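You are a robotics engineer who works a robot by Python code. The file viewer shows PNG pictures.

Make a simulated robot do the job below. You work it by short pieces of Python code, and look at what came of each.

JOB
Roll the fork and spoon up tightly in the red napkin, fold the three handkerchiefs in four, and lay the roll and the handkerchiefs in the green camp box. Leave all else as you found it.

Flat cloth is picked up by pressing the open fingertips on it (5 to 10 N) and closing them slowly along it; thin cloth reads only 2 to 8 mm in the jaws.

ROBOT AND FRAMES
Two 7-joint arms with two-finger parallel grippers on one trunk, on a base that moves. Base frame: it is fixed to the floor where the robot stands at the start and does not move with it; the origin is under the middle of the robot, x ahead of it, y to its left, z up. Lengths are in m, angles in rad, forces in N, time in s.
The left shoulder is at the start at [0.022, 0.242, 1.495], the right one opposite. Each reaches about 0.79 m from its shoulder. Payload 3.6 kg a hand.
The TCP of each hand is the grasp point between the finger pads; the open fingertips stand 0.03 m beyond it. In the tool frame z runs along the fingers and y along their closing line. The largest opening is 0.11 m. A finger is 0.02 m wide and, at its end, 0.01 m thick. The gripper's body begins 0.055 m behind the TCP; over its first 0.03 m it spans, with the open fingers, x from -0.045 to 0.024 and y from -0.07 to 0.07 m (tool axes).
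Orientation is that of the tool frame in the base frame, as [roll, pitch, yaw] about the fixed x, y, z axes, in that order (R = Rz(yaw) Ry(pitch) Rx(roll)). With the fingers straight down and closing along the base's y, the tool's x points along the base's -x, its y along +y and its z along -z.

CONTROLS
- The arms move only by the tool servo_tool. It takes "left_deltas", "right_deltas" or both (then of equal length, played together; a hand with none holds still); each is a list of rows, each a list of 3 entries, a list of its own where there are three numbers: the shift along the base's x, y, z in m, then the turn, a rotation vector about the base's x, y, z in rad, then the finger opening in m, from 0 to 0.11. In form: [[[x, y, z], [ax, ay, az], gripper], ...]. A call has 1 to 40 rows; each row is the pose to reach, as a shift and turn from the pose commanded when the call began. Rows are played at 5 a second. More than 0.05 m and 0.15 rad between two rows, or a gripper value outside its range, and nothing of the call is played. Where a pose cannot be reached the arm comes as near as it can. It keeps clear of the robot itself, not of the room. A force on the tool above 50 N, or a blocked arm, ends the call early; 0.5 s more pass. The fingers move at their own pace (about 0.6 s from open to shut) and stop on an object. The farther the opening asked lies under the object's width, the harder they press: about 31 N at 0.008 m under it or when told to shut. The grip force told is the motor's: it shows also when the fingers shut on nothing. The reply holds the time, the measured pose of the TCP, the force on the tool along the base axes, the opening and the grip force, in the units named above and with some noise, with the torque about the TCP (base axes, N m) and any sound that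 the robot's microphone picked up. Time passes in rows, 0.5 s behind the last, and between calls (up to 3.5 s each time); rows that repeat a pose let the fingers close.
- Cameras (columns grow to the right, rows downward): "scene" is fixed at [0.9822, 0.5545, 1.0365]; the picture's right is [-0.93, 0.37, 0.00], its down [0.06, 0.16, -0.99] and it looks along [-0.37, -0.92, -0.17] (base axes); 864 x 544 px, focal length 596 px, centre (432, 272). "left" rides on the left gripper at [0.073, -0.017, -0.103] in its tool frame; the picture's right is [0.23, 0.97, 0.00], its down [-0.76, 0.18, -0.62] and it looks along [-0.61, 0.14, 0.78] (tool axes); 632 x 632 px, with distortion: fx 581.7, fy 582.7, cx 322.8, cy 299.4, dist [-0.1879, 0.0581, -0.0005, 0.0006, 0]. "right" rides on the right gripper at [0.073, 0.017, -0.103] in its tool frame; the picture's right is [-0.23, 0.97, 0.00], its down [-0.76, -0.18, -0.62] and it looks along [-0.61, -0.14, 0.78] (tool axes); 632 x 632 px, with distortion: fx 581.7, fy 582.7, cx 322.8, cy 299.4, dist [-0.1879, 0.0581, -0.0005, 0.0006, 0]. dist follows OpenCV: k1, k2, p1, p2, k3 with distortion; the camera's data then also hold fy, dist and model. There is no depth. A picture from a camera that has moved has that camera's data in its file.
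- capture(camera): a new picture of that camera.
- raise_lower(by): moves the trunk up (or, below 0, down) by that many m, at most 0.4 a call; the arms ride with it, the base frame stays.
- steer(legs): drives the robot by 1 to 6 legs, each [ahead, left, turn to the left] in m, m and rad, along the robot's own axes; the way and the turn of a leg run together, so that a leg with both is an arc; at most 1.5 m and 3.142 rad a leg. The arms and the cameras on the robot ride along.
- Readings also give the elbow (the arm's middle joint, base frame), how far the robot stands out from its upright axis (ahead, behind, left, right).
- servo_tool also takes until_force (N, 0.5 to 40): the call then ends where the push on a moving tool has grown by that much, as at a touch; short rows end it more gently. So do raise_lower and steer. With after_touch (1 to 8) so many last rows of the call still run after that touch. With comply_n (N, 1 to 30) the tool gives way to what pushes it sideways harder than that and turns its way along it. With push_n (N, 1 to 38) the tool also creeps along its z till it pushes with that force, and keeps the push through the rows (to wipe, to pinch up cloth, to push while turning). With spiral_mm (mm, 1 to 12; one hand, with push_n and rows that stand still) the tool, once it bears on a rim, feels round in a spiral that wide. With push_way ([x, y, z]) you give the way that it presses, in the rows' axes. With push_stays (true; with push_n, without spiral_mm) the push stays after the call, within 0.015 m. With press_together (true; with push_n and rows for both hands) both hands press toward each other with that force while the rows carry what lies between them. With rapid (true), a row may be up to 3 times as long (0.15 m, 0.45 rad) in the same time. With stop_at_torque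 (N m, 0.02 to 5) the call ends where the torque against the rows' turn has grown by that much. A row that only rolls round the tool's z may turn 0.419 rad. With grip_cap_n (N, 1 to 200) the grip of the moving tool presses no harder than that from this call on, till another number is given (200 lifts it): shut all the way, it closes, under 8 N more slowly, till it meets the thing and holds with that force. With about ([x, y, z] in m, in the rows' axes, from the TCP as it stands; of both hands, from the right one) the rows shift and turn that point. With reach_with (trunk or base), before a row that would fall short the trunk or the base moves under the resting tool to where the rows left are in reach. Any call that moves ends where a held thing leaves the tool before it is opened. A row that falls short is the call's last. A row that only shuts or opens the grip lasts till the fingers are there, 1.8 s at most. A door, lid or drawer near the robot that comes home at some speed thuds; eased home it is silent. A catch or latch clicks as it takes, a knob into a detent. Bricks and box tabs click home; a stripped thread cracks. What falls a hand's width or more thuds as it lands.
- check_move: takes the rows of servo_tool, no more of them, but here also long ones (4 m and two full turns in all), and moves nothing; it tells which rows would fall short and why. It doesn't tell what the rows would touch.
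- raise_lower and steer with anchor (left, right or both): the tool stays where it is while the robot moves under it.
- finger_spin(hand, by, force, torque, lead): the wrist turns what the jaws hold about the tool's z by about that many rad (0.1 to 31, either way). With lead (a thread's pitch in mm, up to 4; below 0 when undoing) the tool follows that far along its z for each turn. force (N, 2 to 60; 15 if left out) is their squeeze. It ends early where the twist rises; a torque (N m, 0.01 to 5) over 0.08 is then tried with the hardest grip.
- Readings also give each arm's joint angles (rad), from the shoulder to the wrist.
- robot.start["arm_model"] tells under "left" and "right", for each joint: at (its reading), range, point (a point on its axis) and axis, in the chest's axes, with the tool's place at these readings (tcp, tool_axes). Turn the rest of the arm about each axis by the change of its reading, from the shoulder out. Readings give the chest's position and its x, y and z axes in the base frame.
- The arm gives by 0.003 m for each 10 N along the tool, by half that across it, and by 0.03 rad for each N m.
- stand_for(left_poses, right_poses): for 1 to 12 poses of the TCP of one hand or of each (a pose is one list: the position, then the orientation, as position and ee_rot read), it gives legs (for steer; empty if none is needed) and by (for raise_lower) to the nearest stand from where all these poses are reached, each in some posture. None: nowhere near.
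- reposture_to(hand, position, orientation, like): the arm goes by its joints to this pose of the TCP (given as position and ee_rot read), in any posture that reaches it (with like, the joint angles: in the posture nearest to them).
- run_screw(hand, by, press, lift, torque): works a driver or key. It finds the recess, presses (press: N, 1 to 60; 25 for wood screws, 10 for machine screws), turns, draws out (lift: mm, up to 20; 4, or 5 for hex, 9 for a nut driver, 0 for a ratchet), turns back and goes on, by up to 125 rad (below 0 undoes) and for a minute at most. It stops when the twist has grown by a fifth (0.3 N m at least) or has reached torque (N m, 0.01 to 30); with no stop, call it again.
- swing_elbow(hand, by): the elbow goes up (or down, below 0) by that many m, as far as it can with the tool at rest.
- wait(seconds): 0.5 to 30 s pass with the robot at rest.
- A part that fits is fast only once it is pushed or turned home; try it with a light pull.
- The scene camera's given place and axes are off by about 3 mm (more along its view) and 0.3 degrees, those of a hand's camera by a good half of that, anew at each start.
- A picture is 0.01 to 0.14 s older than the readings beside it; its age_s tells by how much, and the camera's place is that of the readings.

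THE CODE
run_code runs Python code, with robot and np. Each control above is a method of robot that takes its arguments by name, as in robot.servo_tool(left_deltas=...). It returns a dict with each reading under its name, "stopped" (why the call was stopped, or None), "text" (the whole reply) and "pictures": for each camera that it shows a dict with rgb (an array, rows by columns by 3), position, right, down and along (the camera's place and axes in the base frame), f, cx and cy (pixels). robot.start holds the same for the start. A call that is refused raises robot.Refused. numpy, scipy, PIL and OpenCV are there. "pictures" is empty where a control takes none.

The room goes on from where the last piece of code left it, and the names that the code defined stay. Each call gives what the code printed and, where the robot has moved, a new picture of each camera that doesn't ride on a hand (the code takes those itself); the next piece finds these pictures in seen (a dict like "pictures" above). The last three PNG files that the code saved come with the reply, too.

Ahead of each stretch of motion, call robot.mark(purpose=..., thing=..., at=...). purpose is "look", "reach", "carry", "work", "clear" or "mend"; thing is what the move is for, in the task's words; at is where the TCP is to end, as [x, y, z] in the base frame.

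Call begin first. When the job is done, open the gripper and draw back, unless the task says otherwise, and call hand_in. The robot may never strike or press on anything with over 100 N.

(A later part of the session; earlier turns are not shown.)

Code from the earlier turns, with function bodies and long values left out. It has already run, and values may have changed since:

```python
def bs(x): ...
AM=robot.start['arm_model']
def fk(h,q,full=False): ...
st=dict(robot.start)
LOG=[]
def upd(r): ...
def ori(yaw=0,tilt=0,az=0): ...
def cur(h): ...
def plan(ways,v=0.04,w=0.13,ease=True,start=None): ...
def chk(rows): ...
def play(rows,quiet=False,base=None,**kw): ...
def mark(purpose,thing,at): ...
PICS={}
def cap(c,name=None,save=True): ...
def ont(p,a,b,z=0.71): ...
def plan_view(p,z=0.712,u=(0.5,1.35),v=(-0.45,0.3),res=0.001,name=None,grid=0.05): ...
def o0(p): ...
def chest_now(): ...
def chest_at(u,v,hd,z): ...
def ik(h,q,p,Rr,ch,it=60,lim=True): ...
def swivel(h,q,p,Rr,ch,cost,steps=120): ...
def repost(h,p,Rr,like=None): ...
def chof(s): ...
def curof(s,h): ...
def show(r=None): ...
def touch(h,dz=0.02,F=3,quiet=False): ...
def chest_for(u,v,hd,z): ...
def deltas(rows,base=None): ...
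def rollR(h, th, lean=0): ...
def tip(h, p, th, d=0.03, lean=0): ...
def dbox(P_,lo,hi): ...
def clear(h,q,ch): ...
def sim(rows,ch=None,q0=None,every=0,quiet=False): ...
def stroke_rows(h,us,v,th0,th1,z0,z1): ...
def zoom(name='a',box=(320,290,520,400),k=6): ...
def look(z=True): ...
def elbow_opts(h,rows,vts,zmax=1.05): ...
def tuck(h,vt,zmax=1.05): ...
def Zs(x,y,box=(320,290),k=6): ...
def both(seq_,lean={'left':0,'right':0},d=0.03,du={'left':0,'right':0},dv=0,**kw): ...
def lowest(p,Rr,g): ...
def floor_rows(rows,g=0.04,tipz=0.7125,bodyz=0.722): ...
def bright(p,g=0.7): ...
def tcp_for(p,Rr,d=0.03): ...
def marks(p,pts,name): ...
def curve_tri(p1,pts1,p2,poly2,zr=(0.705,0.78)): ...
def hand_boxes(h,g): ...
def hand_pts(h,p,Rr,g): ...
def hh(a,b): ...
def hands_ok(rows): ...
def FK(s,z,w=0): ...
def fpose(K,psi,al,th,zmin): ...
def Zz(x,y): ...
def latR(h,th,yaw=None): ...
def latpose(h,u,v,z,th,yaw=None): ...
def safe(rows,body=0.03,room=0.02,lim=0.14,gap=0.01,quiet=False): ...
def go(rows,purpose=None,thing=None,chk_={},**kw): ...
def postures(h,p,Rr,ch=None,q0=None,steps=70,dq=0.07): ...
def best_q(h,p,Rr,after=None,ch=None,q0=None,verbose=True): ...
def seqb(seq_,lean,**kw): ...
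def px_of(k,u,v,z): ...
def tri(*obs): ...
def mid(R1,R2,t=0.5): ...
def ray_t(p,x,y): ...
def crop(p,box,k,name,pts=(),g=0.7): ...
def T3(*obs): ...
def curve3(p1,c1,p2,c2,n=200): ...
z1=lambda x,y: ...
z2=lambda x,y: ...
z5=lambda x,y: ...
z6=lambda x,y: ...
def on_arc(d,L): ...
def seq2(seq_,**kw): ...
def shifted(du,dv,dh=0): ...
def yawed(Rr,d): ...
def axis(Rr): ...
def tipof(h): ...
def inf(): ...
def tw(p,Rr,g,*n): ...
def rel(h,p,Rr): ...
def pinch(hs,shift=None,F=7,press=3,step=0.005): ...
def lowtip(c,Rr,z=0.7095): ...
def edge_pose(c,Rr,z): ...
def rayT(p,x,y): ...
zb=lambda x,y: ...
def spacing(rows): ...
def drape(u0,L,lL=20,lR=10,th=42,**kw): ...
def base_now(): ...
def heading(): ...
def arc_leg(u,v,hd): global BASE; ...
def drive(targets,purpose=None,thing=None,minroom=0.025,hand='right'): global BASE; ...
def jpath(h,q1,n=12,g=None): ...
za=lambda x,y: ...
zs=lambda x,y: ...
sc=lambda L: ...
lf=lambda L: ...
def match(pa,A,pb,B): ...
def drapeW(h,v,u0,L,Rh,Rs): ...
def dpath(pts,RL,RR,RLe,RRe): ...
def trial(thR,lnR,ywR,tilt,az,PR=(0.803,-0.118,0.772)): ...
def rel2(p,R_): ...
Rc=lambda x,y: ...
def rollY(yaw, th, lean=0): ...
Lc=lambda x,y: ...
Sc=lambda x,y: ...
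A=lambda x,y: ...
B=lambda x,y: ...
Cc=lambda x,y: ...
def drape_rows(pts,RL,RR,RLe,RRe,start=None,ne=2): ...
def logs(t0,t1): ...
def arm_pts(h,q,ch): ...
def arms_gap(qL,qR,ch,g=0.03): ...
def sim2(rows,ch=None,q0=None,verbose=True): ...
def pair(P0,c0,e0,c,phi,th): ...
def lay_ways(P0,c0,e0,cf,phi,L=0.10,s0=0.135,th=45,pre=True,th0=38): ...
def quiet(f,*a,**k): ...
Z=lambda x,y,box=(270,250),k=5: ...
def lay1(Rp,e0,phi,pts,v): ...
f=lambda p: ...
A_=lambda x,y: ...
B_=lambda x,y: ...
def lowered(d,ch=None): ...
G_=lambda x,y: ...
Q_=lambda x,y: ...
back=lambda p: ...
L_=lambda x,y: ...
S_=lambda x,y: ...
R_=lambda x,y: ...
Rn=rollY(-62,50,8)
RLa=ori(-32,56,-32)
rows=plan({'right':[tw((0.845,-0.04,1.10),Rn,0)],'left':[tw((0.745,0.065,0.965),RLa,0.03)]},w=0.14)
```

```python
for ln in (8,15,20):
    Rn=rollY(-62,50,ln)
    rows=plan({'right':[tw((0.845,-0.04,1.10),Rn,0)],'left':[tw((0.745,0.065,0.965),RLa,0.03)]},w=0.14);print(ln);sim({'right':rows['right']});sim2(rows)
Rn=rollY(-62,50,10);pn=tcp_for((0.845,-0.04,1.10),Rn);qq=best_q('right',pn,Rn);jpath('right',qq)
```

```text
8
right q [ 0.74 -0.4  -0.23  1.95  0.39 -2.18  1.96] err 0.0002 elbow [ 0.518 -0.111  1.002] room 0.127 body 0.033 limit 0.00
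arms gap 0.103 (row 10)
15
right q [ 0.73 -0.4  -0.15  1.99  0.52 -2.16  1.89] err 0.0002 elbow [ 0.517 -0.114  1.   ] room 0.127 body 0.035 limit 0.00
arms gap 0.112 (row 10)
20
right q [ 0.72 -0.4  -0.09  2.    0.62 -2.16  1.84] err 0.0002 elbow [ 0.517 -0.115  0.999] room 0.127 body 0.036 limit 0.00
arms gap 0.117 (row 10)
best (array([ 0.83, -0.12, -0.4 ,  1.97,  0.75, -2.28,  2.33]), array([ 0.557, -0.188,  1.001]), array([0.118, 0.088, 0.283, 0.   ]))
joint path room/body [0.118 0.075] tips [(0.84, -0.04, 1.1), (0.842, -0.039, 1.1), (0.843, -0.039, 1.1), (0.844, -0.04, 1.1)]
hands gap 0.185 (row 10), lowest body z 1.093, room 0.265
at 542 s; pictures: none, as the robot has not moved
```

```python
mark('reach','green handkerchief: turn a hanging corner to the left hand',pn);r=repost('right',pn,Rn,qq)
if not r['stopped']:
    rows=plan({'left':[tw((0.745,0.065,0.965),RLa,0.03)]},w=0.14);sim2(rows);r=go(rows,'reach','green handkerchief: a hanging corner')
```

```text
l [0.8059 0.1821 1.0103] z [ 0.14 -0.77 -0.63] x [ 0.16  0.64 -0.75] w 0.0338 g 0.0 F [-0.2 -0.1  0.5] elb [0.507 0.404 1.068] q [ 1.02  0.6  -0.69  1.38  2.17 -1.63 -0.79]
r [ 0.8231 -0.0453  1.1188] z [ 0.75  0.17 -0.63] x [-0.42  0.87 -0.26] w 0.0015 g 30.9 F [ 0.2  1.1 -0.3] elb [ 0.632 -0.349  1.149] q [ 1.41  0.47 -1.18  1.96  1.22 -1.91  2.97]
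t 545.1 base [ 0.258 -0.02 ] 5.0 chest [ 0.301 -0.017  1.22 ] cx [ 0.989  0.087 -0.12 ]
arms gap 0.113 (row 7)
left q [ 0.54  0.48 -0.73  2.2   0.77 -1.38  0.76] err 0.0001 elbow [0.423 0.363 0.965] room 0.117 body 0.161 limit 0.31
hands gap 0.102 (row 7), lowest body z 0.948, room 0.164
  >> left joints allow a turn about the tool's z of: [5.411, -1.745]
l [0.7238 0.0776 0.9822] z [ 0.7  -0.44 -0.56] x [-0.47  0.3  -0.83] w 0.0308 g 0.1 F [0.2 0.3 0.5] elb [0.421 0.36  0.963] q [ 0.53  0.47 -0.72  2.2   0.78 -1.39  0.76]
r [ 0.8229 -0.0452  1.119 ] z [ 0.75  0.17 -0.63] x [-0.42  0.87 -0.26] w 0.0015 g 30.9 F [ 0.5  0.9 -0.2] elb [ 0.632 -0.349  1.149] q [ 1.41  0.47 -1.18  1.96  1.22 -1.91  2.97]
t 547.3 base [ 0.258 -0.02 ] 5.1 chest [ 0.301 -0.017  1.22 ] cx [ 0.989  0.087 -0.12 ]
at 547 s; pictures: scene
```

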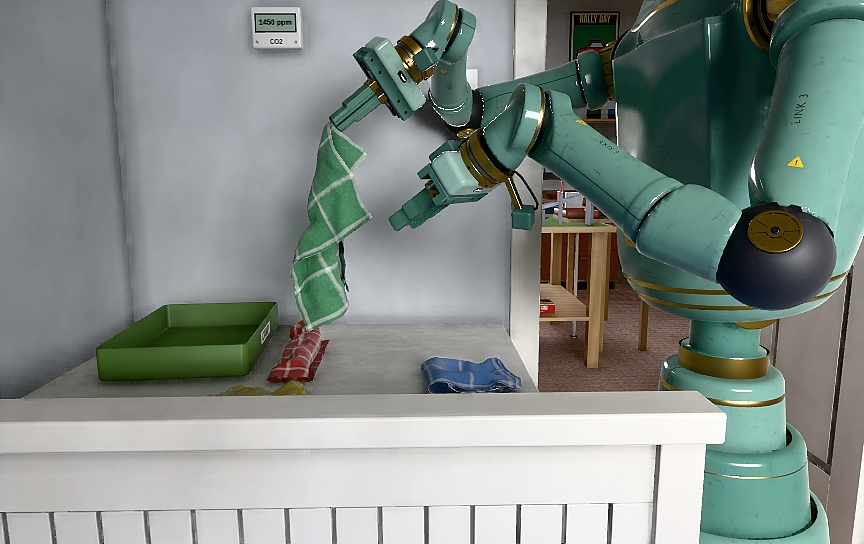

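```python
look();zoom('a',(270,100,420,345),4)
```

```text
at 548 s; pictures: l.png, r.png, a.png
```

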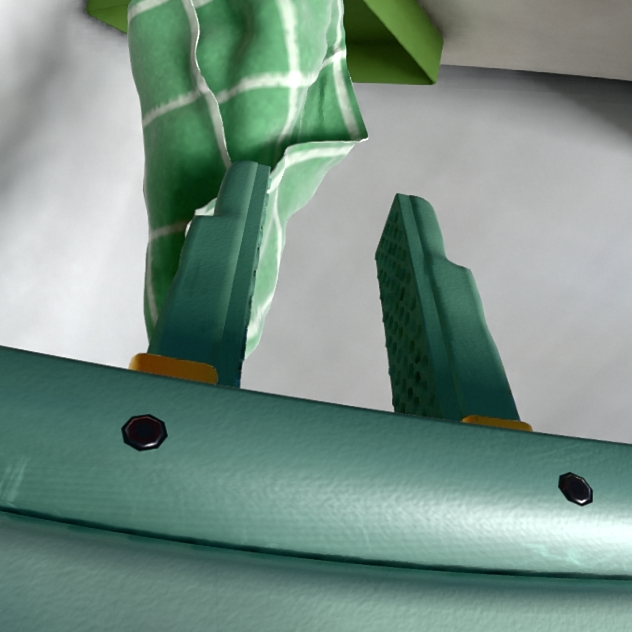

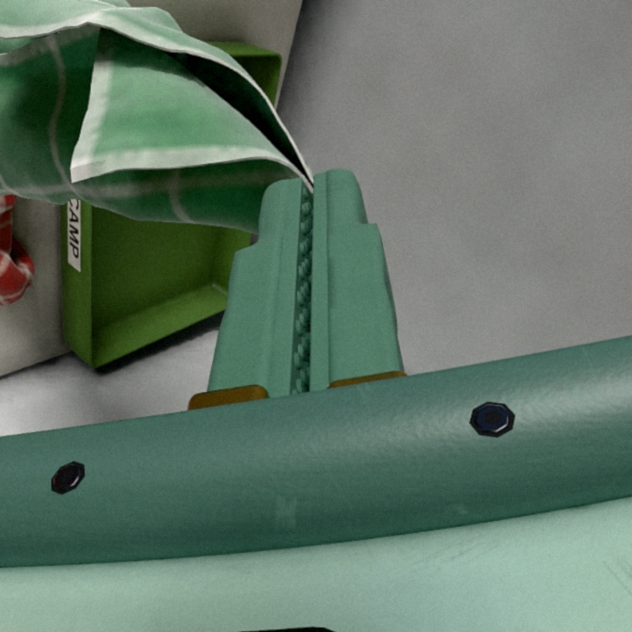

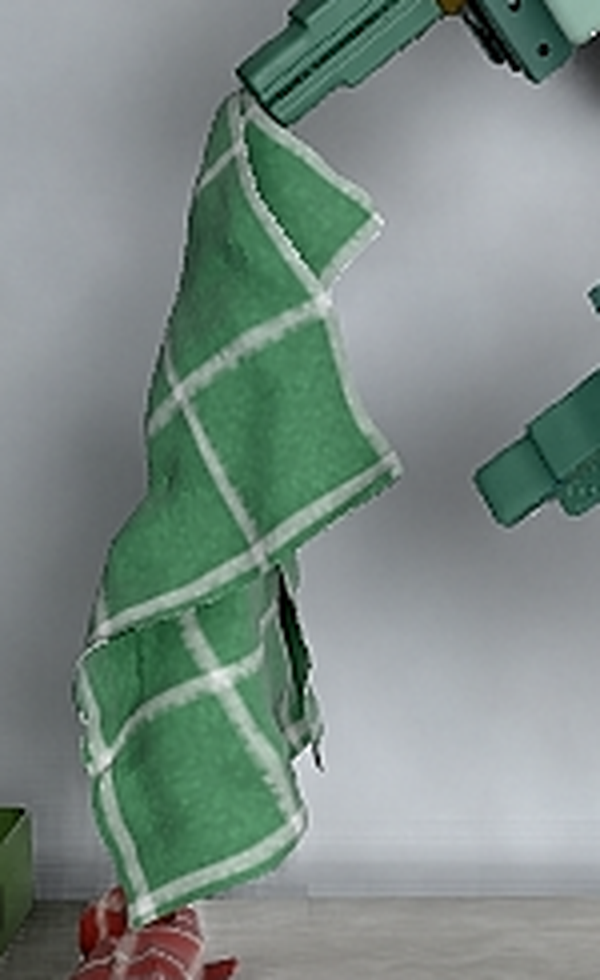

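```python
PICS['g8l']=PICS['l'];PICS['g8r']=PICS['r'];PICS['g8s']=PICS['sz']
print([L['text'] for L in LOG[-2:]][0])
ch=chest_now();P=postures('right',*cur('right'))
for i,(q,el) in enumerate(P):
    if i%2==0: print(i,q.round(2),el.round(3),np.round(clear('right',q,ch),3),round(arms_gap(st['left_joint angles'],q,ch),3))
```

```text
t: 545.1
left_position: [0.8186, -0.1117, 1.0103]
left_ee_rot: [2.822, 0.848, 0.972]
left_contact_force: [-0.2, 0.0, 0.5]
left_torque: [0.04, -0.05, 0.03]
left_width: 0.0338
left_grasp_force: 0.0
left_joint angles: [1.018, 0.595, -0.693, 1.382, 2.169, -1.63, -0.794]
left_elbow: [0.6169, 0.2011, 1.068]
right_position: [0.7551, -0.3307, 1.1188]
right_ee_rot: [2.288, 0.267, 1.664]
right_contact_force: [0.6, 0.9, -0.3]
right_torque: [-0.1, 0.04, -0.06]
right_width: 0.0015
right_grasp_force: 30.9
right_joint angles: [1.414, 0.473, -1.178, 1.963, 1.215, -1.909, 2.971]
right_elbow: [0.4699, -0.5478, 1.1491]
trunk travel left (down, up): [-0.333, 0.43]
robot x, y, heading: [0.2343, -0.1091, -0.27]
stands out: [0.62, 0.3, 0.48, 0.43]
chest position: [0.2757, -0.1213, 1.2197]
chest axes: [[0.9569, -0.2645, -0.1199], [0.2664, 0.9639, -0.0001], [0.1156, -0.0319, 0.9928]]
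stops so far: 3
0 [ 1.41  0.47 -1.18  1.96  1.21 -1.91  2.97] [ 0.633 -0.349  1.149] [-0.017  0.194] 0.113
2 [ 1.49  0.5  -1.27  1.96  1.23 -1.84  3.  ] [ 0.635 -0.355  1.169] [-0.023  0.197] 0.113
4 [ 1.34  0.44 -1.09  1.96  1.2  -1.97  2.93] [ 0.63  -0.341  1.129] [-0.005  0.19 ] 0.113
6 [ 1.27  0.4  -1.    1.96  1.18 -2.03  2.89] [ 0.626 -0.331  1.11 ] [0.012 0.184] 0.113
8 [ 1.2   0.36 -0.92  1.96  1.15 -2.09  2.85] [ 0.621 -0.32   1.091] [0.028 0.177] 0.113
10 [ 1.13  0.31 -0.84  1.96  1.12 -2.14  2.8 ] [ 0.615 -0.306  1.073] [0.042 0.168] 0.113
12 [ 1.07  0.25 -0.76  1.96  1.08 -2.18  2.75] [ 0.608 -0.291  1.057] [0.057 0.158] 0.113
14 [ 1.02  0.19 -0.69  1.96  1.04 -2.22  2.69] [ 0.6   -0.274  1.042] [0.07  0.147] 0.113
16 [ 0.97  0.13 -0.62  1.96  0.98 -2.25  2.62] [ 0.592 -0.256  1.029] [0.083 0.135] 0.113
18 [ 0.92  0.06 -0.55  1.96  0.93 -2.27  2.54] [ 0.583 -0.238  1.019] [0.098 0.123] 0.113
20 [ 0.88 -0.01 -0.5   1.96  0.86 -2.28  2.47] [ 0.573 -0.219  1.01 ] [0.107 0.11 ] 0.113
22 [ 0.85 -0.07 -0.44  1.96  0.8  -2.28  2.38] [ 0.564 -0.201  1.004] [0.113 0.097] 0.113
24 [ 0.82 -0.14 -0.39  1.96  0.73 -2.28  2.3 ] [ 0.555 -0.183  1.   ] [0.12  0.085] 0.113
26 [ 0.8  -0.2  -0.34  1.96  0.66 -2.26  2.21] [ 0.546 -0.165  0.998] [0.125 0.072] 0.113
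28 [ 0.78 -0.26 -0.3   1.96  0.58 -2.24  2.13] [ 0.537 -0.148  0.998] [0.127 0.06 ] 0.113
30 [ 0.76 -0.33 -0.26  1.96  0.51 -2.21  2.04] [ 0.528 -0.132  0.999] [0.127 0.049] 0.113
32 [ 0.74 -0.39 -0.21  1.96  0.44 -2.18  1.96] [ 0.52  -0.116  1.001] [0.127 0.037] 0.107
at 548 s; pictures: none, as the robot has not moved
```

```python
mark('mend','right elbow clear of the wall',cur('right')[0])
r=upd(robot.swing_elbow(hand='right',by=-0.135));show(r)
look();zoom('a',(270,50,500,345),4)
```

```text
l [0.724 0.078 0.982] z [ 0.7  -0.44 -0.56] x [-0.47  0.3  -0.83] w 0.0308 g 0.0 F [-0.3 -0.1  0.5] elb [0.421 0.361 0.964] q [ 0.53  0.47 -0.72  2.2   0.78 -1.39  0.75]
r [ 0.8229 -0.0459  1.1192] z [ 0.76  0.17 -0.63] x [-0.42  0.87 -0.26] w 0.0015 g 31.3 F [ 0.5  0.7 -0.3] elb [ 0.579 -0.232  1.016] q [ 0.91  0.04 -0.54  1.96  0.9  -2.28  2.52]
t 549.3 base [ 0.258 -0.02 ] 5.0 chest [ 0.301 -0.017  1.22 ] cx [ 0.989  0.087 -0.12 ]
at 550 s; pictures: scene, l.png, r.png, a.png
```

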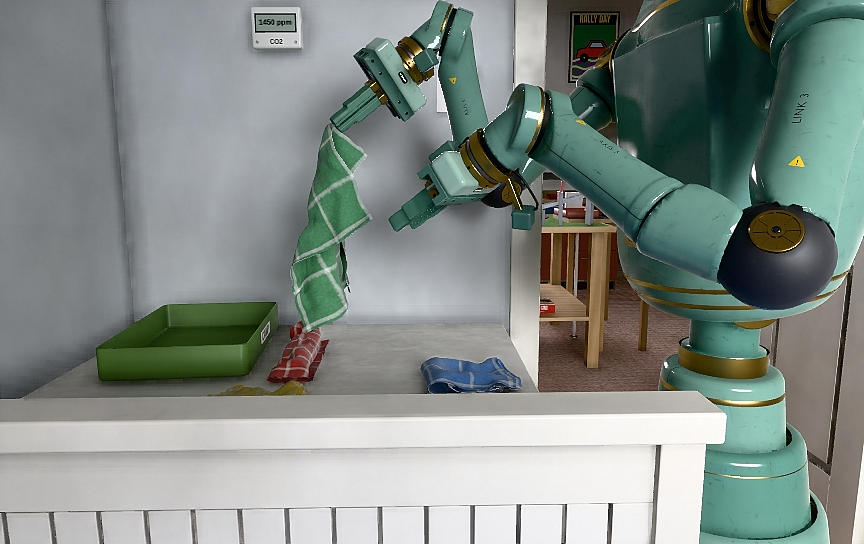

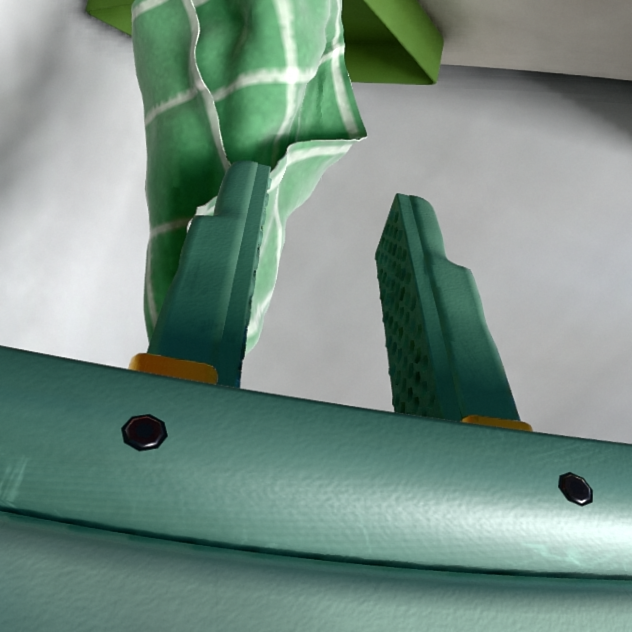

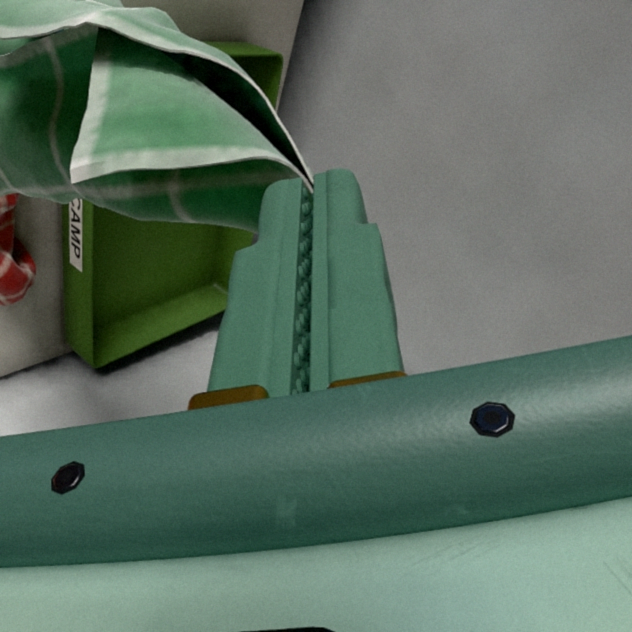

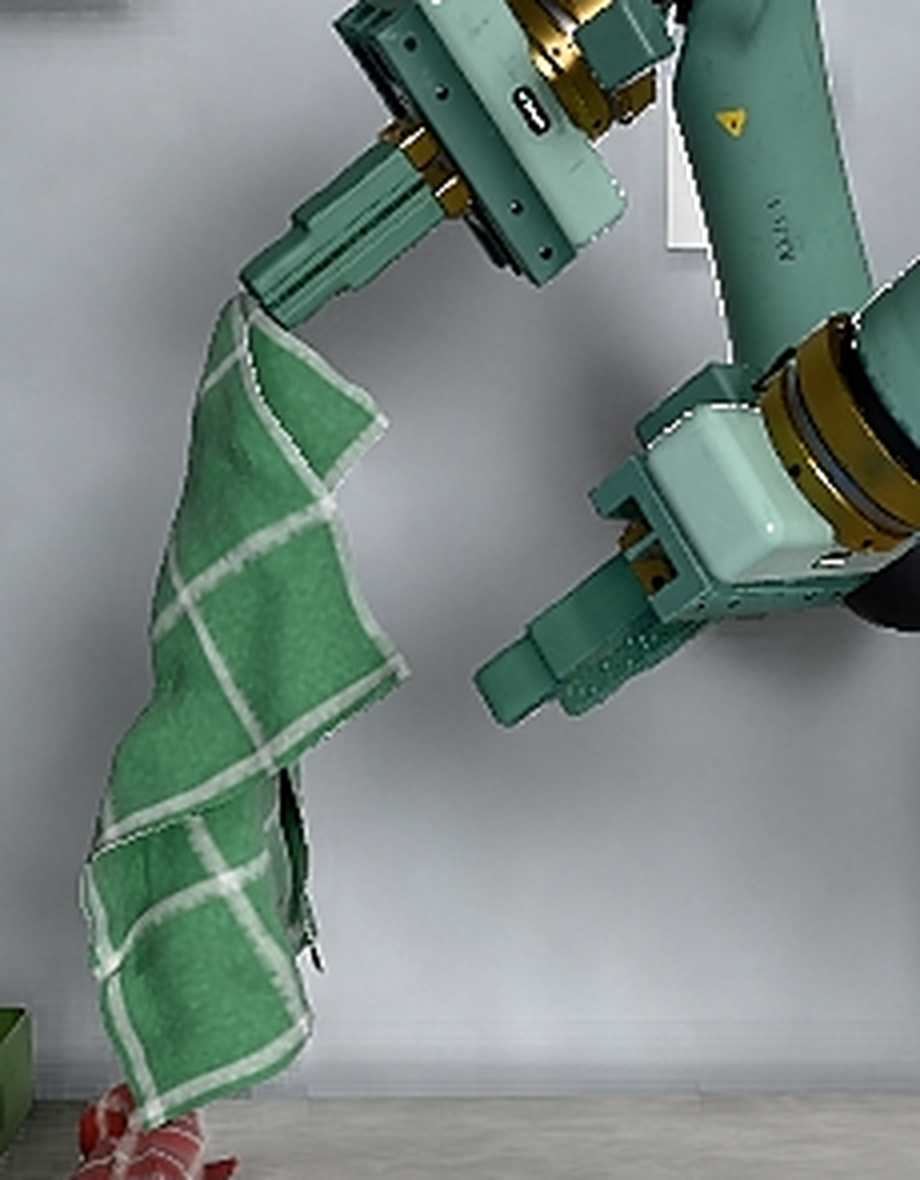

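```python
PICS['g8l']=PICS['l'];PICS['g8r']=PICS['r'];PICS['g8s']=PICS['sz']
S_=lambda x,y:('g8s',270+x/4-0.5,50+y/4-0.5)
for n,s in (('A',(408,672)),('side stripe1',(272,770)),('kink',(90,858)),('top stripe',(335,503)),('C',(388,424))):
    print(n,[ (c,T3(S_(*s),('g8l',*c))) for c in ((188,228),(197,208),(365,137),(287,148))])
print('C',T3(S_(388,424),('g8r',72,182)))
crop('l',(120,100,400,380),4,'b',g=0.9);
```

```text
A [((188, 228), (array([ 0.7949, -0.0154,  0.9716]), [0.0045, 0.0045])), ((197, 208), (array([ 0.7951, -0.0133,  0.9674]), [0.0004, 0.0004])), ((365, 137), (array([0.7856, 0.0567, 0.9549]), [0.0182, 0.0182])), ((287, 148), (array([0.7897, 0.0258, 0.9562]), [0.0142, 0.0142]))]
side stripe1 [((188, 228), (array([ 0.8481, -0.0524,  0.9515]), [0.0242, 0.0242])), ((197, 208), (array([ 0.8498, -0.0522,  0.9459]), [0.0186, 0.0186])), ((365, 137), (array([0.8375, 0.0347, 0.9307]), [0.0069, 0.0069])), ((287, 148), (array([ 0.8443, -0.0061,  0.9316]), [0.0011, 0.0011]))]
kink [((188, 228), (array([ 0.9275, -0.1085,  0.9298]), [0.0452, 0.0452])), ((197, 208), (array([ 0.9317, -0.1112,  0.9221]), [0.0378, 0.0378])), ((365, 137), (array([0.9109, 0.003 , 0.9037]), [0.0023, 0.0023])), ((287, 148), (array([ 0.9241, -0.0531,  0.9033]), [0.0105, 0.0105]))]
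top stripe [((188, 228), (array([ 0.8222, -0.0363,  1.0023]), [0.0265, 0.0265])), ((197, 208), (array([ 0.8201, -0.0301,  0.9975]), [0.0313, 0.0313])), ((365, 137), (array([0.8008, 0.0563, 0.9824]), [0.0486, 0.0486])), ((287, 148), (array([0.8068, 0.0224, 0.9847]), [0.0456, 0.0456]))]
C [((188, 228), (array([ 0.7994, -0.0166,  1.0166]), [0.0406, 0.0406])), ((197, 208), (array([ 0.7966, -0.0095,  1.0124]), [0.0448, 0.0448])), ((365, 137), (array([0.7787, 0.0683, 0.9983]), [0.0588, 0.0588])), ((287, 148), (array([0.7834, 0.0392, 1.0007]), [0.0566, 0.0566]))]
C (array([ 0.802, -0.046,  1.057]), [0.0019, 0.0019])
at 550 s; pictures: b.png
```

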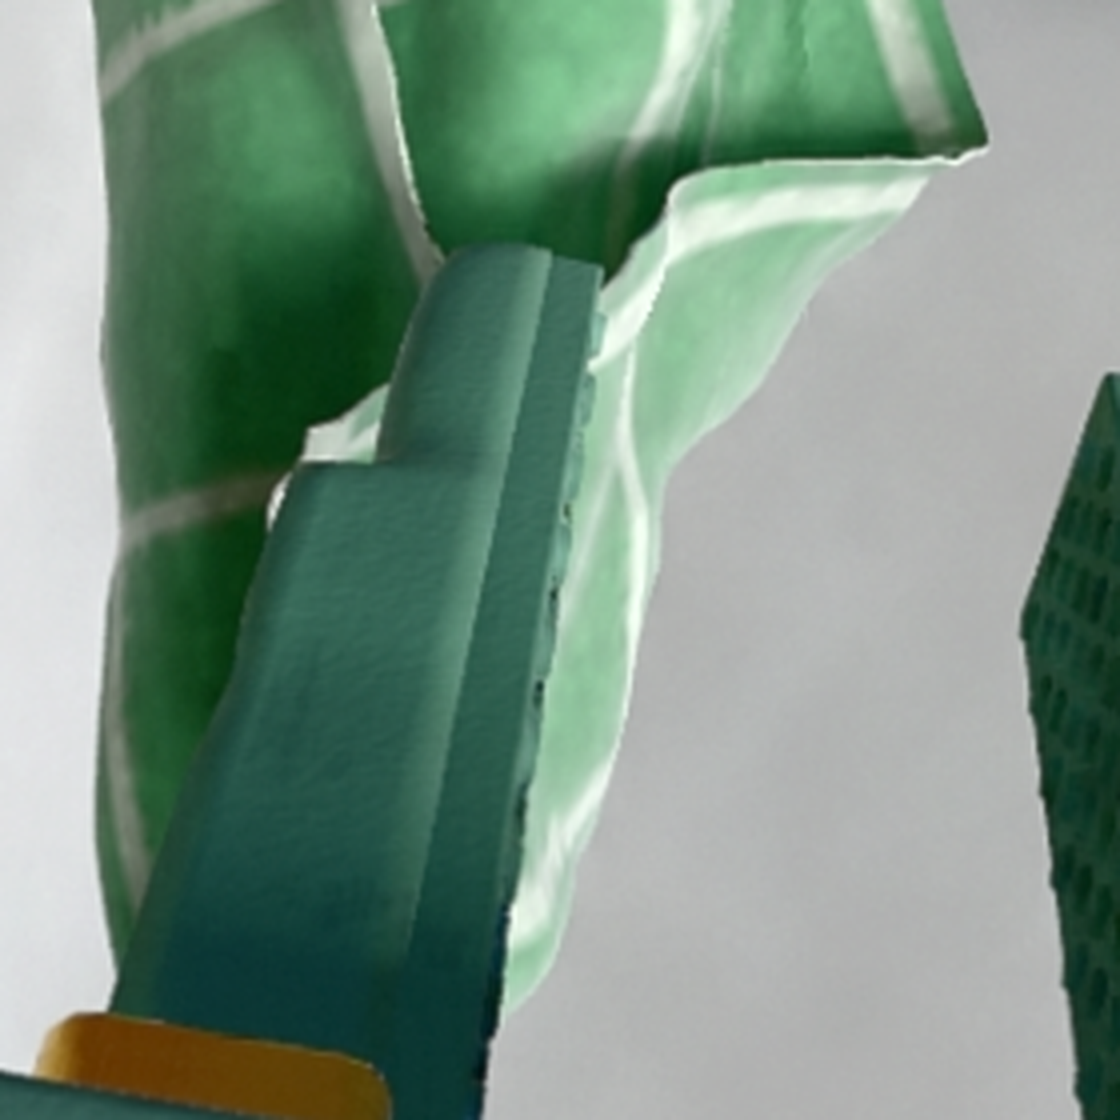

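```python
RLg=ori(-12,61,-12);Mg=RLg.as_matrix();Ag=np.array([0.795,-0.013,0.967])
tg=Ag+0.016*Mg[:,2]-0.004*Mg[:,0]
rows=plan({'left':[tw(tg-0.04*Mg[:,2],RLg,0.032)]},v=0.03);sim2(rows)
r2=plan({'left':[tw(tg-0.04*Mg[:,2],RLg,0.032),tw(tg,RLg,0.03)]});safe(r2);sim2(r2)
r=go(rows,'reach','green handkerchief: a hanging corner')
look(False);crop('l',(150,60,500,400),3,'l',pts=[Ag],g=0.9);zoom('a',(300,150,460,280),6)
```

```text
arms gap 0.062 (row 2)
left q [ 0.6   0.04 -0.87  1.85  0.2  -1.48  1.09] err 0.0001 elbow [0.459 0.23  0.949] room 0.078 body 0.082 limit 0.34
hands gap 0.056 (row 3), lowest body z 0.932, room 0.205
arms gap 0.061 (row 3)
left q [ 0.52  0.04 -0.85  2.01  0.22 -1.61  1.08] err 0.0001 elbow [0.438 0.227 0.937] room 0.076 body 0.081 limit 0.35
hands gap 0.057 (row 2), lowest body z 0.949, room 0.195
  >> left joints allow a turn about the tool's z of: [5.934, -0.524]
l [ 0.751  -0.0045  0.9969] z [ 0.85 -0.18 -0.49] x [-0.48  0.1  -0.87] w 0.0308 g 0.1 F [-0.   0.1  0.2] elb [0.437 0.225 0.937] q [ 0.51  0.03 -0.84  2.01  0.22 -1.61  1.07]
r [ 0.8225 -0.0453  1.1192] z [ 0.76  0.17 -0.63] x [-0.42  0.87 -0.26] w 0.0015 g 31.1 F [ 0.3  0.9 -0.5] elb [ 0.579 -0.233  1.015] q [ 0.91  0.04 -0.54  1.97  0.9  -2.27  2.52]
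t 551.0 base [ 0.258 -0.02 ] 5.1 chest [ 0.301 -0.017  1.22 ] cx [ 0.989  0.087 -0.12 ]
at 552 s; pictures: scene, r.png, l.png, a.png
```

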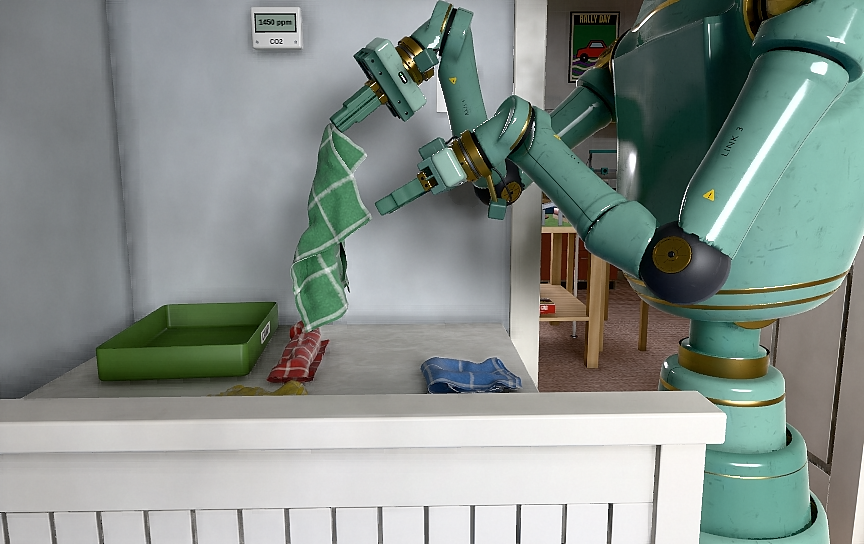

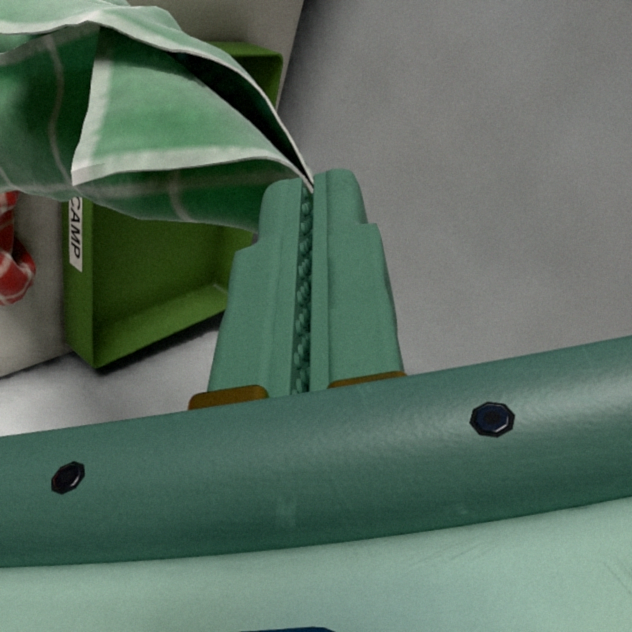

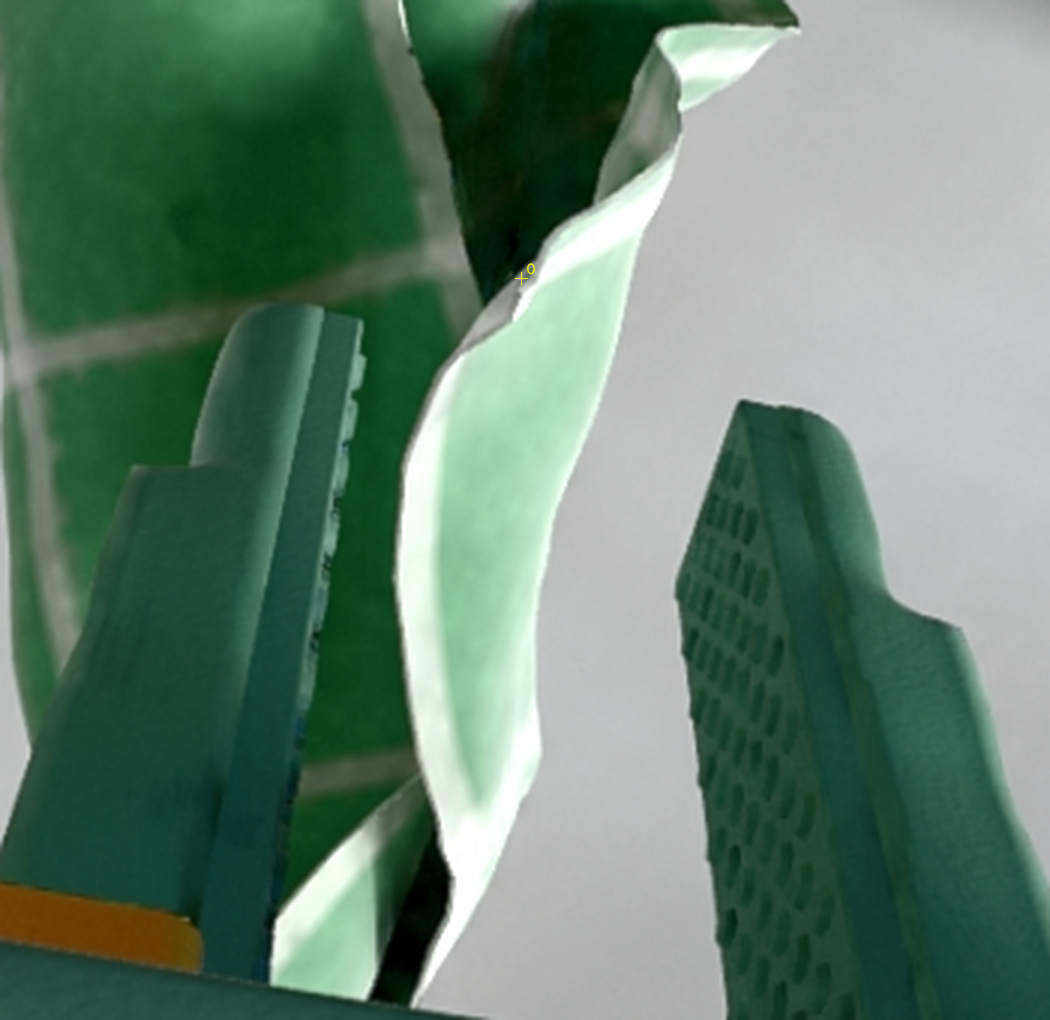

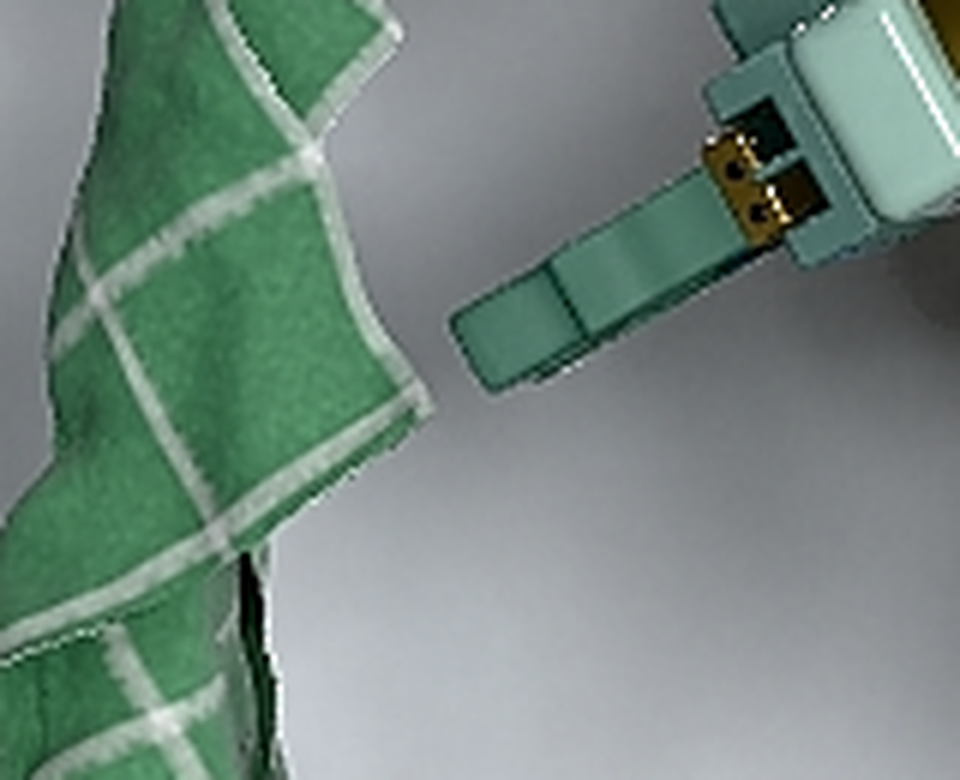

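```python
p,R_=cur('left');pg=p+0.034*Mg[:,2]+0.003*Mg[:,0]-0.001*Mg[:,1]
r=go(plan({'left':[(pg,RLg,0.026,3)]}),'reach','green handkerchief: a hanging corner')
r=play({'left':[(pg,RLg,0.0)]})
look(False);crop('l',(150,60,500,400),2,'l',g=0.9);zoom('a',(300,150,460,280),6)
```

```text
left q [ 0.57  0.03 -0.86  1.87  0.19 -1.49  1.07] err 0.0000 elbow [0.452 0.226 0.944] room 0.078 body 0.080 limit 0.43
hands gap 0.055 (row 0), lowest body z 0.932, room 0.244
  >> left joints allow a turn about the tool's z of: [5.934, -0.524]
l [ 0.7784 -0.0103  0.978 ] z [ 0.85 -0.18 -0.49] x [-0.48  0.1  -0.87] w 0.0248 g 0.0 F [0.2 0.2 0.6] elb [0.451 0.225 0.944] q [ 0.56  0.03 -0.85  1.87  0.19 -1.49  1.06]
r [ 0.8223 -0.0453  1.1192] z [ 0.76  0.17 -0.63] x [-0.42  0.87 -0.26] w 0.0015 g 30.9 F [ 0.6  0.7 -0.4] elb [ 0.579 -0.233  1.015] q [ 0.91  0.04 -0.54  1.97  0.9  -2.27  2.52]
t 553.1 base [ 0.258 -0.02 ] 5.0 chest [ 0.301 -0.017  1.22 ] cx [ 0.989  0.087 -0.12 ]
  >> left joints allow a turn about the tool's z of: [5.934, -0.524]
l [ 0.7775 -0.0113  0.9772] z [ 0.86 -0.18 -0.48] x [-0.47  0.1  -0.88] w 0.0015 g 31.4 F [0.3 0.1 0.3] elb [0.449 0.226 0.943] q [ 0.56  0.03 -0.86  1.87  0.18 -1.48  1.07]
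r [ 0.8225 -0.0453  1.1192] z [ 0.76  0.17 -0.63] x [-0.42  0.87 -0.26] w 0.0015 g 30.9 F [ 0.5  0.7 -0.3] elb [ 0.579 -0.233  1.015] q [ 0.91  0.04 -0.54  1.97  0.9  -2.27  2.52]
t 553.5 base [ 0.258 -0.02 ] 5.0 chest [ 0.301 -0.017  1.22 ] cx [ 0.989  0.087 -0.12 ]
at 554 s; pictures: scene, r.png, l.png, a.png
```

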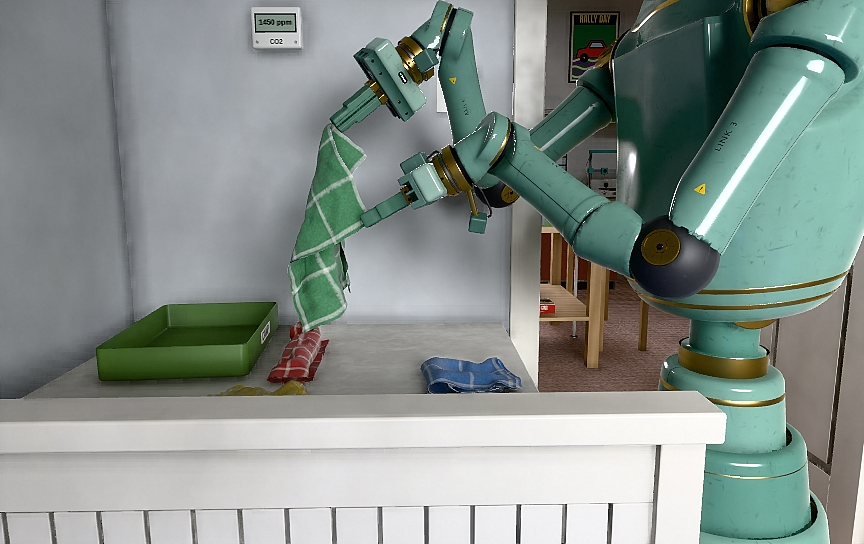

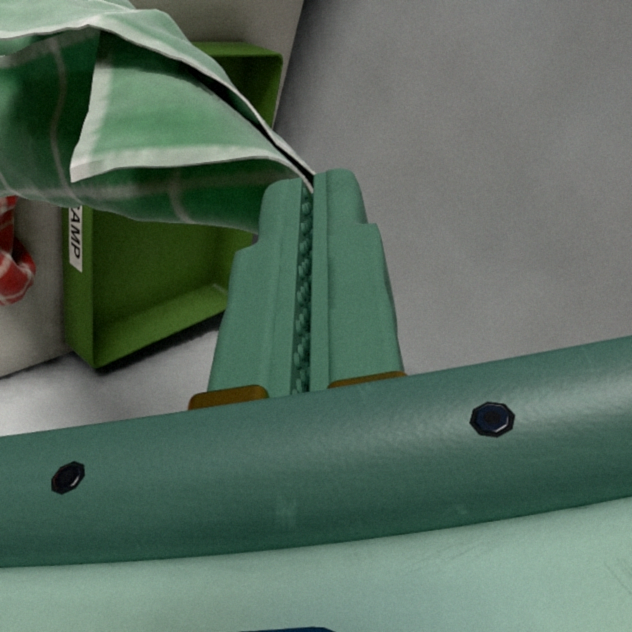

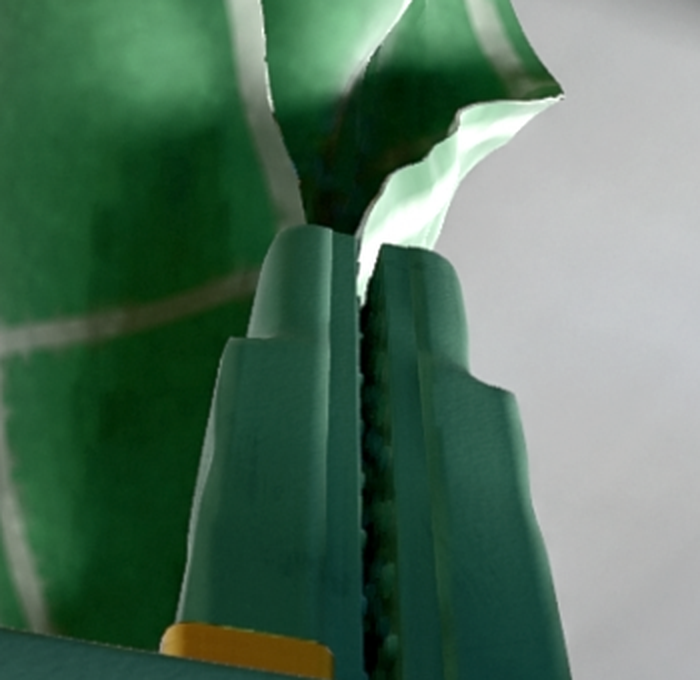

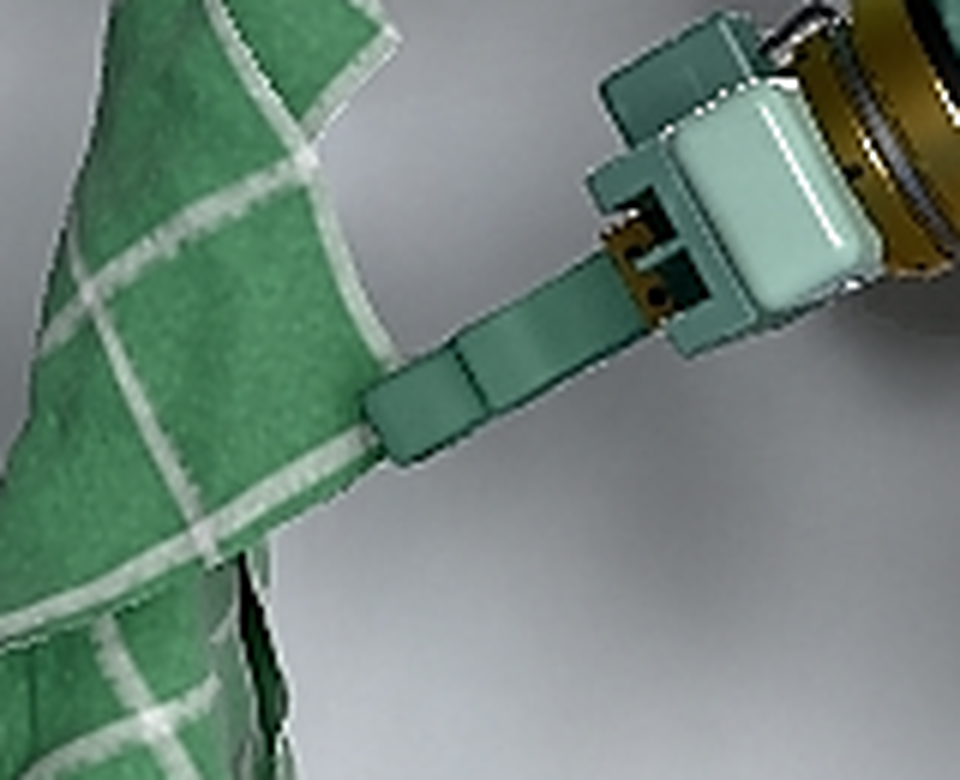

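```python
RLh=rollR('left',50,22);RRa=ori(28,58,28)
for a in (0,):
    WL=[tw((0.815,0.04,0.985),mid(cur('left')[1],RLh,0.45),0,4),tw((0.845,0.068,1.075),RLh,0,5)]
    WR=[tw((0.842,-0.055,1.085),rollY(-15,50,15),0,4),tw((0.825,-0.055,1.005),rollY(20,52,18),0,5)]
    rows=plan({'left':WL,'right':WR},w=0.15);print(spacing(rows));safe(rows);sim2(rows);q1=sim(rows,quiet=True);s1={h:rows[h][-1][:2] for h in rows}
    WL2=[tw((0.845,0.068,1.08),RLh,0,2),tw((0.85,0.07,1.115),RLh,0,3),tw((0.85,0.07,1.115),RLh,0,3)]
    WR2=[tw((0.822,-0.057,1.005),rollY(20,52,18),0.025,2),tw((0.785,-0.075,0.99),rollY(22,54,22),0.03,3),tw((0.745,-0.05,0.905),RRa,0.032,3)]
    r2=plan({'left':WL2,'right':WR2},start=s1);sim(r2,q0=q1,every=2);sim2(r2,q0=q1);hands_ok(r2)
```

```text
[0.147, 0.148, 0.148, 0.146, 0.144, 0.141, 0.135, 0.126, 0.119, 0.117, 0.125, 0.143]
left q [ 1.26  0.53 -1.07  1.9   1.13 -1.38 -0.22] err 0.0000 elbow [0.547 0.385 1.113] room 0.086 body 0.097 limit 0.50
right q [ 0.89  0.53 -0.92  2.08  0.79 -1.61  1.18] err 0.0000 elbow [ 0.561 -0.374  1.028] room -0.027 body 0.128 limit 0.44
NOT SAFE right (np.float64(0.0), np.float64(-0.027), np.float64(0.128), np.float64(0.44))
hands gap 0.054 (row 2), lowest body z 0.929, room 0.195
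arms gap 0.047 (row 1)
    0 [ 1.26  0.53 -1.07  1.9   1.13 -1.38 -0.21] 0.0 [0.548 0.385 1.113] 0.265 0.199
    2 [ 1.29  0.53 -1.06  1.89  1.17 -1.41 -0.21] 0.0002 [0.551 0.385 1.122] 0.273 0.2
    4 [ 1.35  0.52 -1.05  1.88  1.24 -1.44 -0.21] 0.0001 [0.557 0.383 1.136] 0.286 0.2
    6 [ 1.35  0.52 -1.05  1.88  1.24 -1.44 -0.21] 0.0001 [0.557 0.383 1.136] 0.286 0.2
left q [ 1.35  0.52 -1.05  1.88  1.24 -1.44 -0.21] err 0.0002 elbow [0.557 0.383 1.136] room 0.265 body 0.199 limit 0.61
    0 [ 0.89  0.53 -0.92  2.08  0.79 -1.62  1.19] 0.0 [ 0.561 -0.374  1.028] -0.028 0.185
    2 [ 0.86  0.58 -0.92  2.13  0.77 -1.57  1.17] 0.0 [ 0.552 -0.388  1.027] -0.043 0.19
    4 [ 0.77  0.68 -0.93  2.24  0.69 -1.47  1.14] 0.0 [ 0.526 -0.417  1.023] -0.068 0.178
    6 [ 0.62  0.66 -0.98  2.23  0.47 -1.37  1.21] 0.0 [ 0.496 -0.414  0.996] -0.068 0.157
right q [ 0.54  0.62 -1.02  2.18  0.31 -1.28  1.24] err 0.0000 elbow [ 0.478 -0.405  0.978] room -0.068 body 0.144 limit 0.26
arms gap 0.122 (row 0)
hands gap 0.085 (row 0), lowest body z 0.882, room 0.191
at 554 s; pictures: none, as the robot has not moved
```

```python
ch=chest_now();rg=np.array(AM['right']['range'])
for tip_,Rr in (((0.80,0.0,0.87),ori(10,55,10)),((0.80,0.0,0.87),ori(28,52,28)),((0.82,0.02,0.89),ori(28,52,28)),((0.82,0.02,0.89),ori(55,50,55))):
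    p=tcp_for(tip_,Rr);print('==',tip_,axis(Rr).round(2))
    P=postures('right',p,Rr,q0=ik('right',[0.5,0.1,-0.8,1.9,0.3,-1.4,1.1],p,Rr,ch)[0])
    for q,el in sorted(P,key=lambda x:x[1][1])[::3]:
        a,b=clear('right',q,ch)
        if a>0.015 and b>0.02 and el[2]<1.1: print('  ',q.round(2),el.round(3),round(a,3),round(b,3),round(np.minimum(q-rg[:,0],rg[:,1]-q).min(),2))
```

```text
== (0.8, 0.0, 0.87) [ 0.81  0.14 -0.57]
   [ 0.99  0.36 -1.49  1.78  0.42 -1.62  1.94] [ 0.58  -0.316  1.024] 0.03 0.161 0.73
   [ 1.06  0.36 -1.58  1.78  0.46 -1.62  2.02] [ 0.592 -0.316  1.039] 0.032 0.165 0.73
   [ 0.88  0.34 -1.37  1.78  0.36 -1.6   1.82] [ 0.561 -0.314  1.002] 0.023 0.153 0.73
   [ 1.17  0.35 -1.71  1.78  0.52 -1.62  2.13] [ 0.608 -0.312  1.064] 0.036 0.166 0.73
   [ 0.78  0.32 -1.25  1.78  0.3  -1.58  1.71] [ 0.541 -0.309  0.983] 0.024 0.143 0.72
   [ 1.28  0.33 -1.83  1.78  0.57 -1.61  2.24] [ 0.623 -0.306  1.089] 0.042 0.166 0.73
   [ 0.68  0.28 -1.13  1.78  0.24 -1.56  1.59] [ 0.52  -0.3    0.965] 0.032 0.131 0.68
   [ 0.59  0.23 -1.02  1.78  0.17 -1.52  1.46] [ 0.499 -0.289  0.949] 0.043 0.118 0.63
   [ 0.5   0.17 -0.91  1.78  0.11 -1.48  1.34] [ 0.477 -0.274  0.936] 0.058 0.102 0.57
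   [ 0.45  0.13 -0.84  1.78  0.07 -1.45  1.25] [ 0.462 -0.263  0.929] 0.069 0.091 0.53
   [ 0.38  0.05 -0.74  1.78  0.01 -1.4   1.12] [ 0.441 -0.244  0.921] 0.089 0.073 0.45
   [ 0.31 -0.03 -0.65  1.78 -0.05 -1.34  0.99] [ 0.42  -0.222  0.917] 0.114 0.052 0.37
   [ 0.27 -0.09 -0.59  1.78 -0.09 -1.3   0.9 ] [ 0.407 -0.207  0.915] 0.127 0.035 0.32
== (0.8, 0.0, 0.87) [ 0.7   0.37 -0.62]
   [ 0.47  0.24 -0.76  1.84  0.39 -1.27  0.84] [ 0.47  -0.3    0.936] 0.032 0.115 0.64
   [ 0.39  0.16 -0.65  1.84  0.38 -1.28  0.7 ] [ 0.45  -0.278  0.925] 0.055 0.096 0.56
   [ 0.33  0.06 -0.55  1.84  0.36 -1.28  0.56] [ 0.43  -0.252  0.917] 0.083 0.075 0.46
   [ 0.26 -0.08 -0.41  1.84  0.33 -1.28  0.37] [ 0.406 -0.214  0.914] 0.125 0.04 0.32
== (0.82, 0.02, 0.89) [ 0.7   0.37 -0.62]
   [ 0.72  0.31 -0.99  1.77  0.48 -1.3   1.08] [ 0.531 -0.312  0.975] 0.02 0.142 0.71
   [ 0.63  0.25 -0.87  1.77  0.45 -1.31  0.96] [ 0.511 -0.296  0.958] 0.036 0.126 0.65
   [ 0.54  0.17 -0.75  1.77  0.43 -1.32  0.83] [ 0.491 -0.276  0.943] 0.056 0.108 0.57
   [ 0.47  0.08 -0.64  1.77  0.4  -1.33  0.69] [ 0.471 -0.253  0.933] 0.079 0.088 0.48
   [ 0.39 -0.05 -0.5   1.77  0.35 -1.33  0.51] [ 0.445 -0.218  0.925] 0.114 0.06 0.36
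   [ 0.34 -0.15 -0.4   1.77  0.32 -1.32  0.37] [ 0.428 -0.19   0.924] 0.127 0.033 0.25
== (0.82, 0.02, 0.89) [ 0.44  0.63 -0.64]
   [ 0.61  0.24 -0.62  1.67  1.02 -1.25  0.13] [ 0.51  -0.3    0.958] 0.032 0.128 0.64
   [ 0.58  0.21 -0.57  1.67  1.01 -1.28  0.1 ] [ 0.505 -0.291  0.953] 0.041 0.121 0.61
   [ 0.56  0.18 -0.53  1.67  1.   -1.31  0.07] [ 0.5   -0.283  0.949] 0.049 0.115 0.58
   [ 0.54  0.14 -0.49  1.67  0.99 -1.34  0.05] [ 0.495 -0.274  0.945] 0.058 0.108 0.55
   [ 0.49  0.04 -0.37  1.67  0.96 -1.43 -0.04] [ 0.481 -0.245  0.937] 0.087 0.087 0.44
   [ 0.46 -0.08 -0.25  1.67  0.93 -1.51 -0.12] [ 0.468 -0.213  0.934] 0.118 0.065 0.32
   [ 0.43 -0.2  -0.14  1.67  0.88 -1.58 -0.22] [ 0.457 -0.181  0.937] 0.127 0.042 0.21
at 554 s; pictures: none, as the robot has not moved
```

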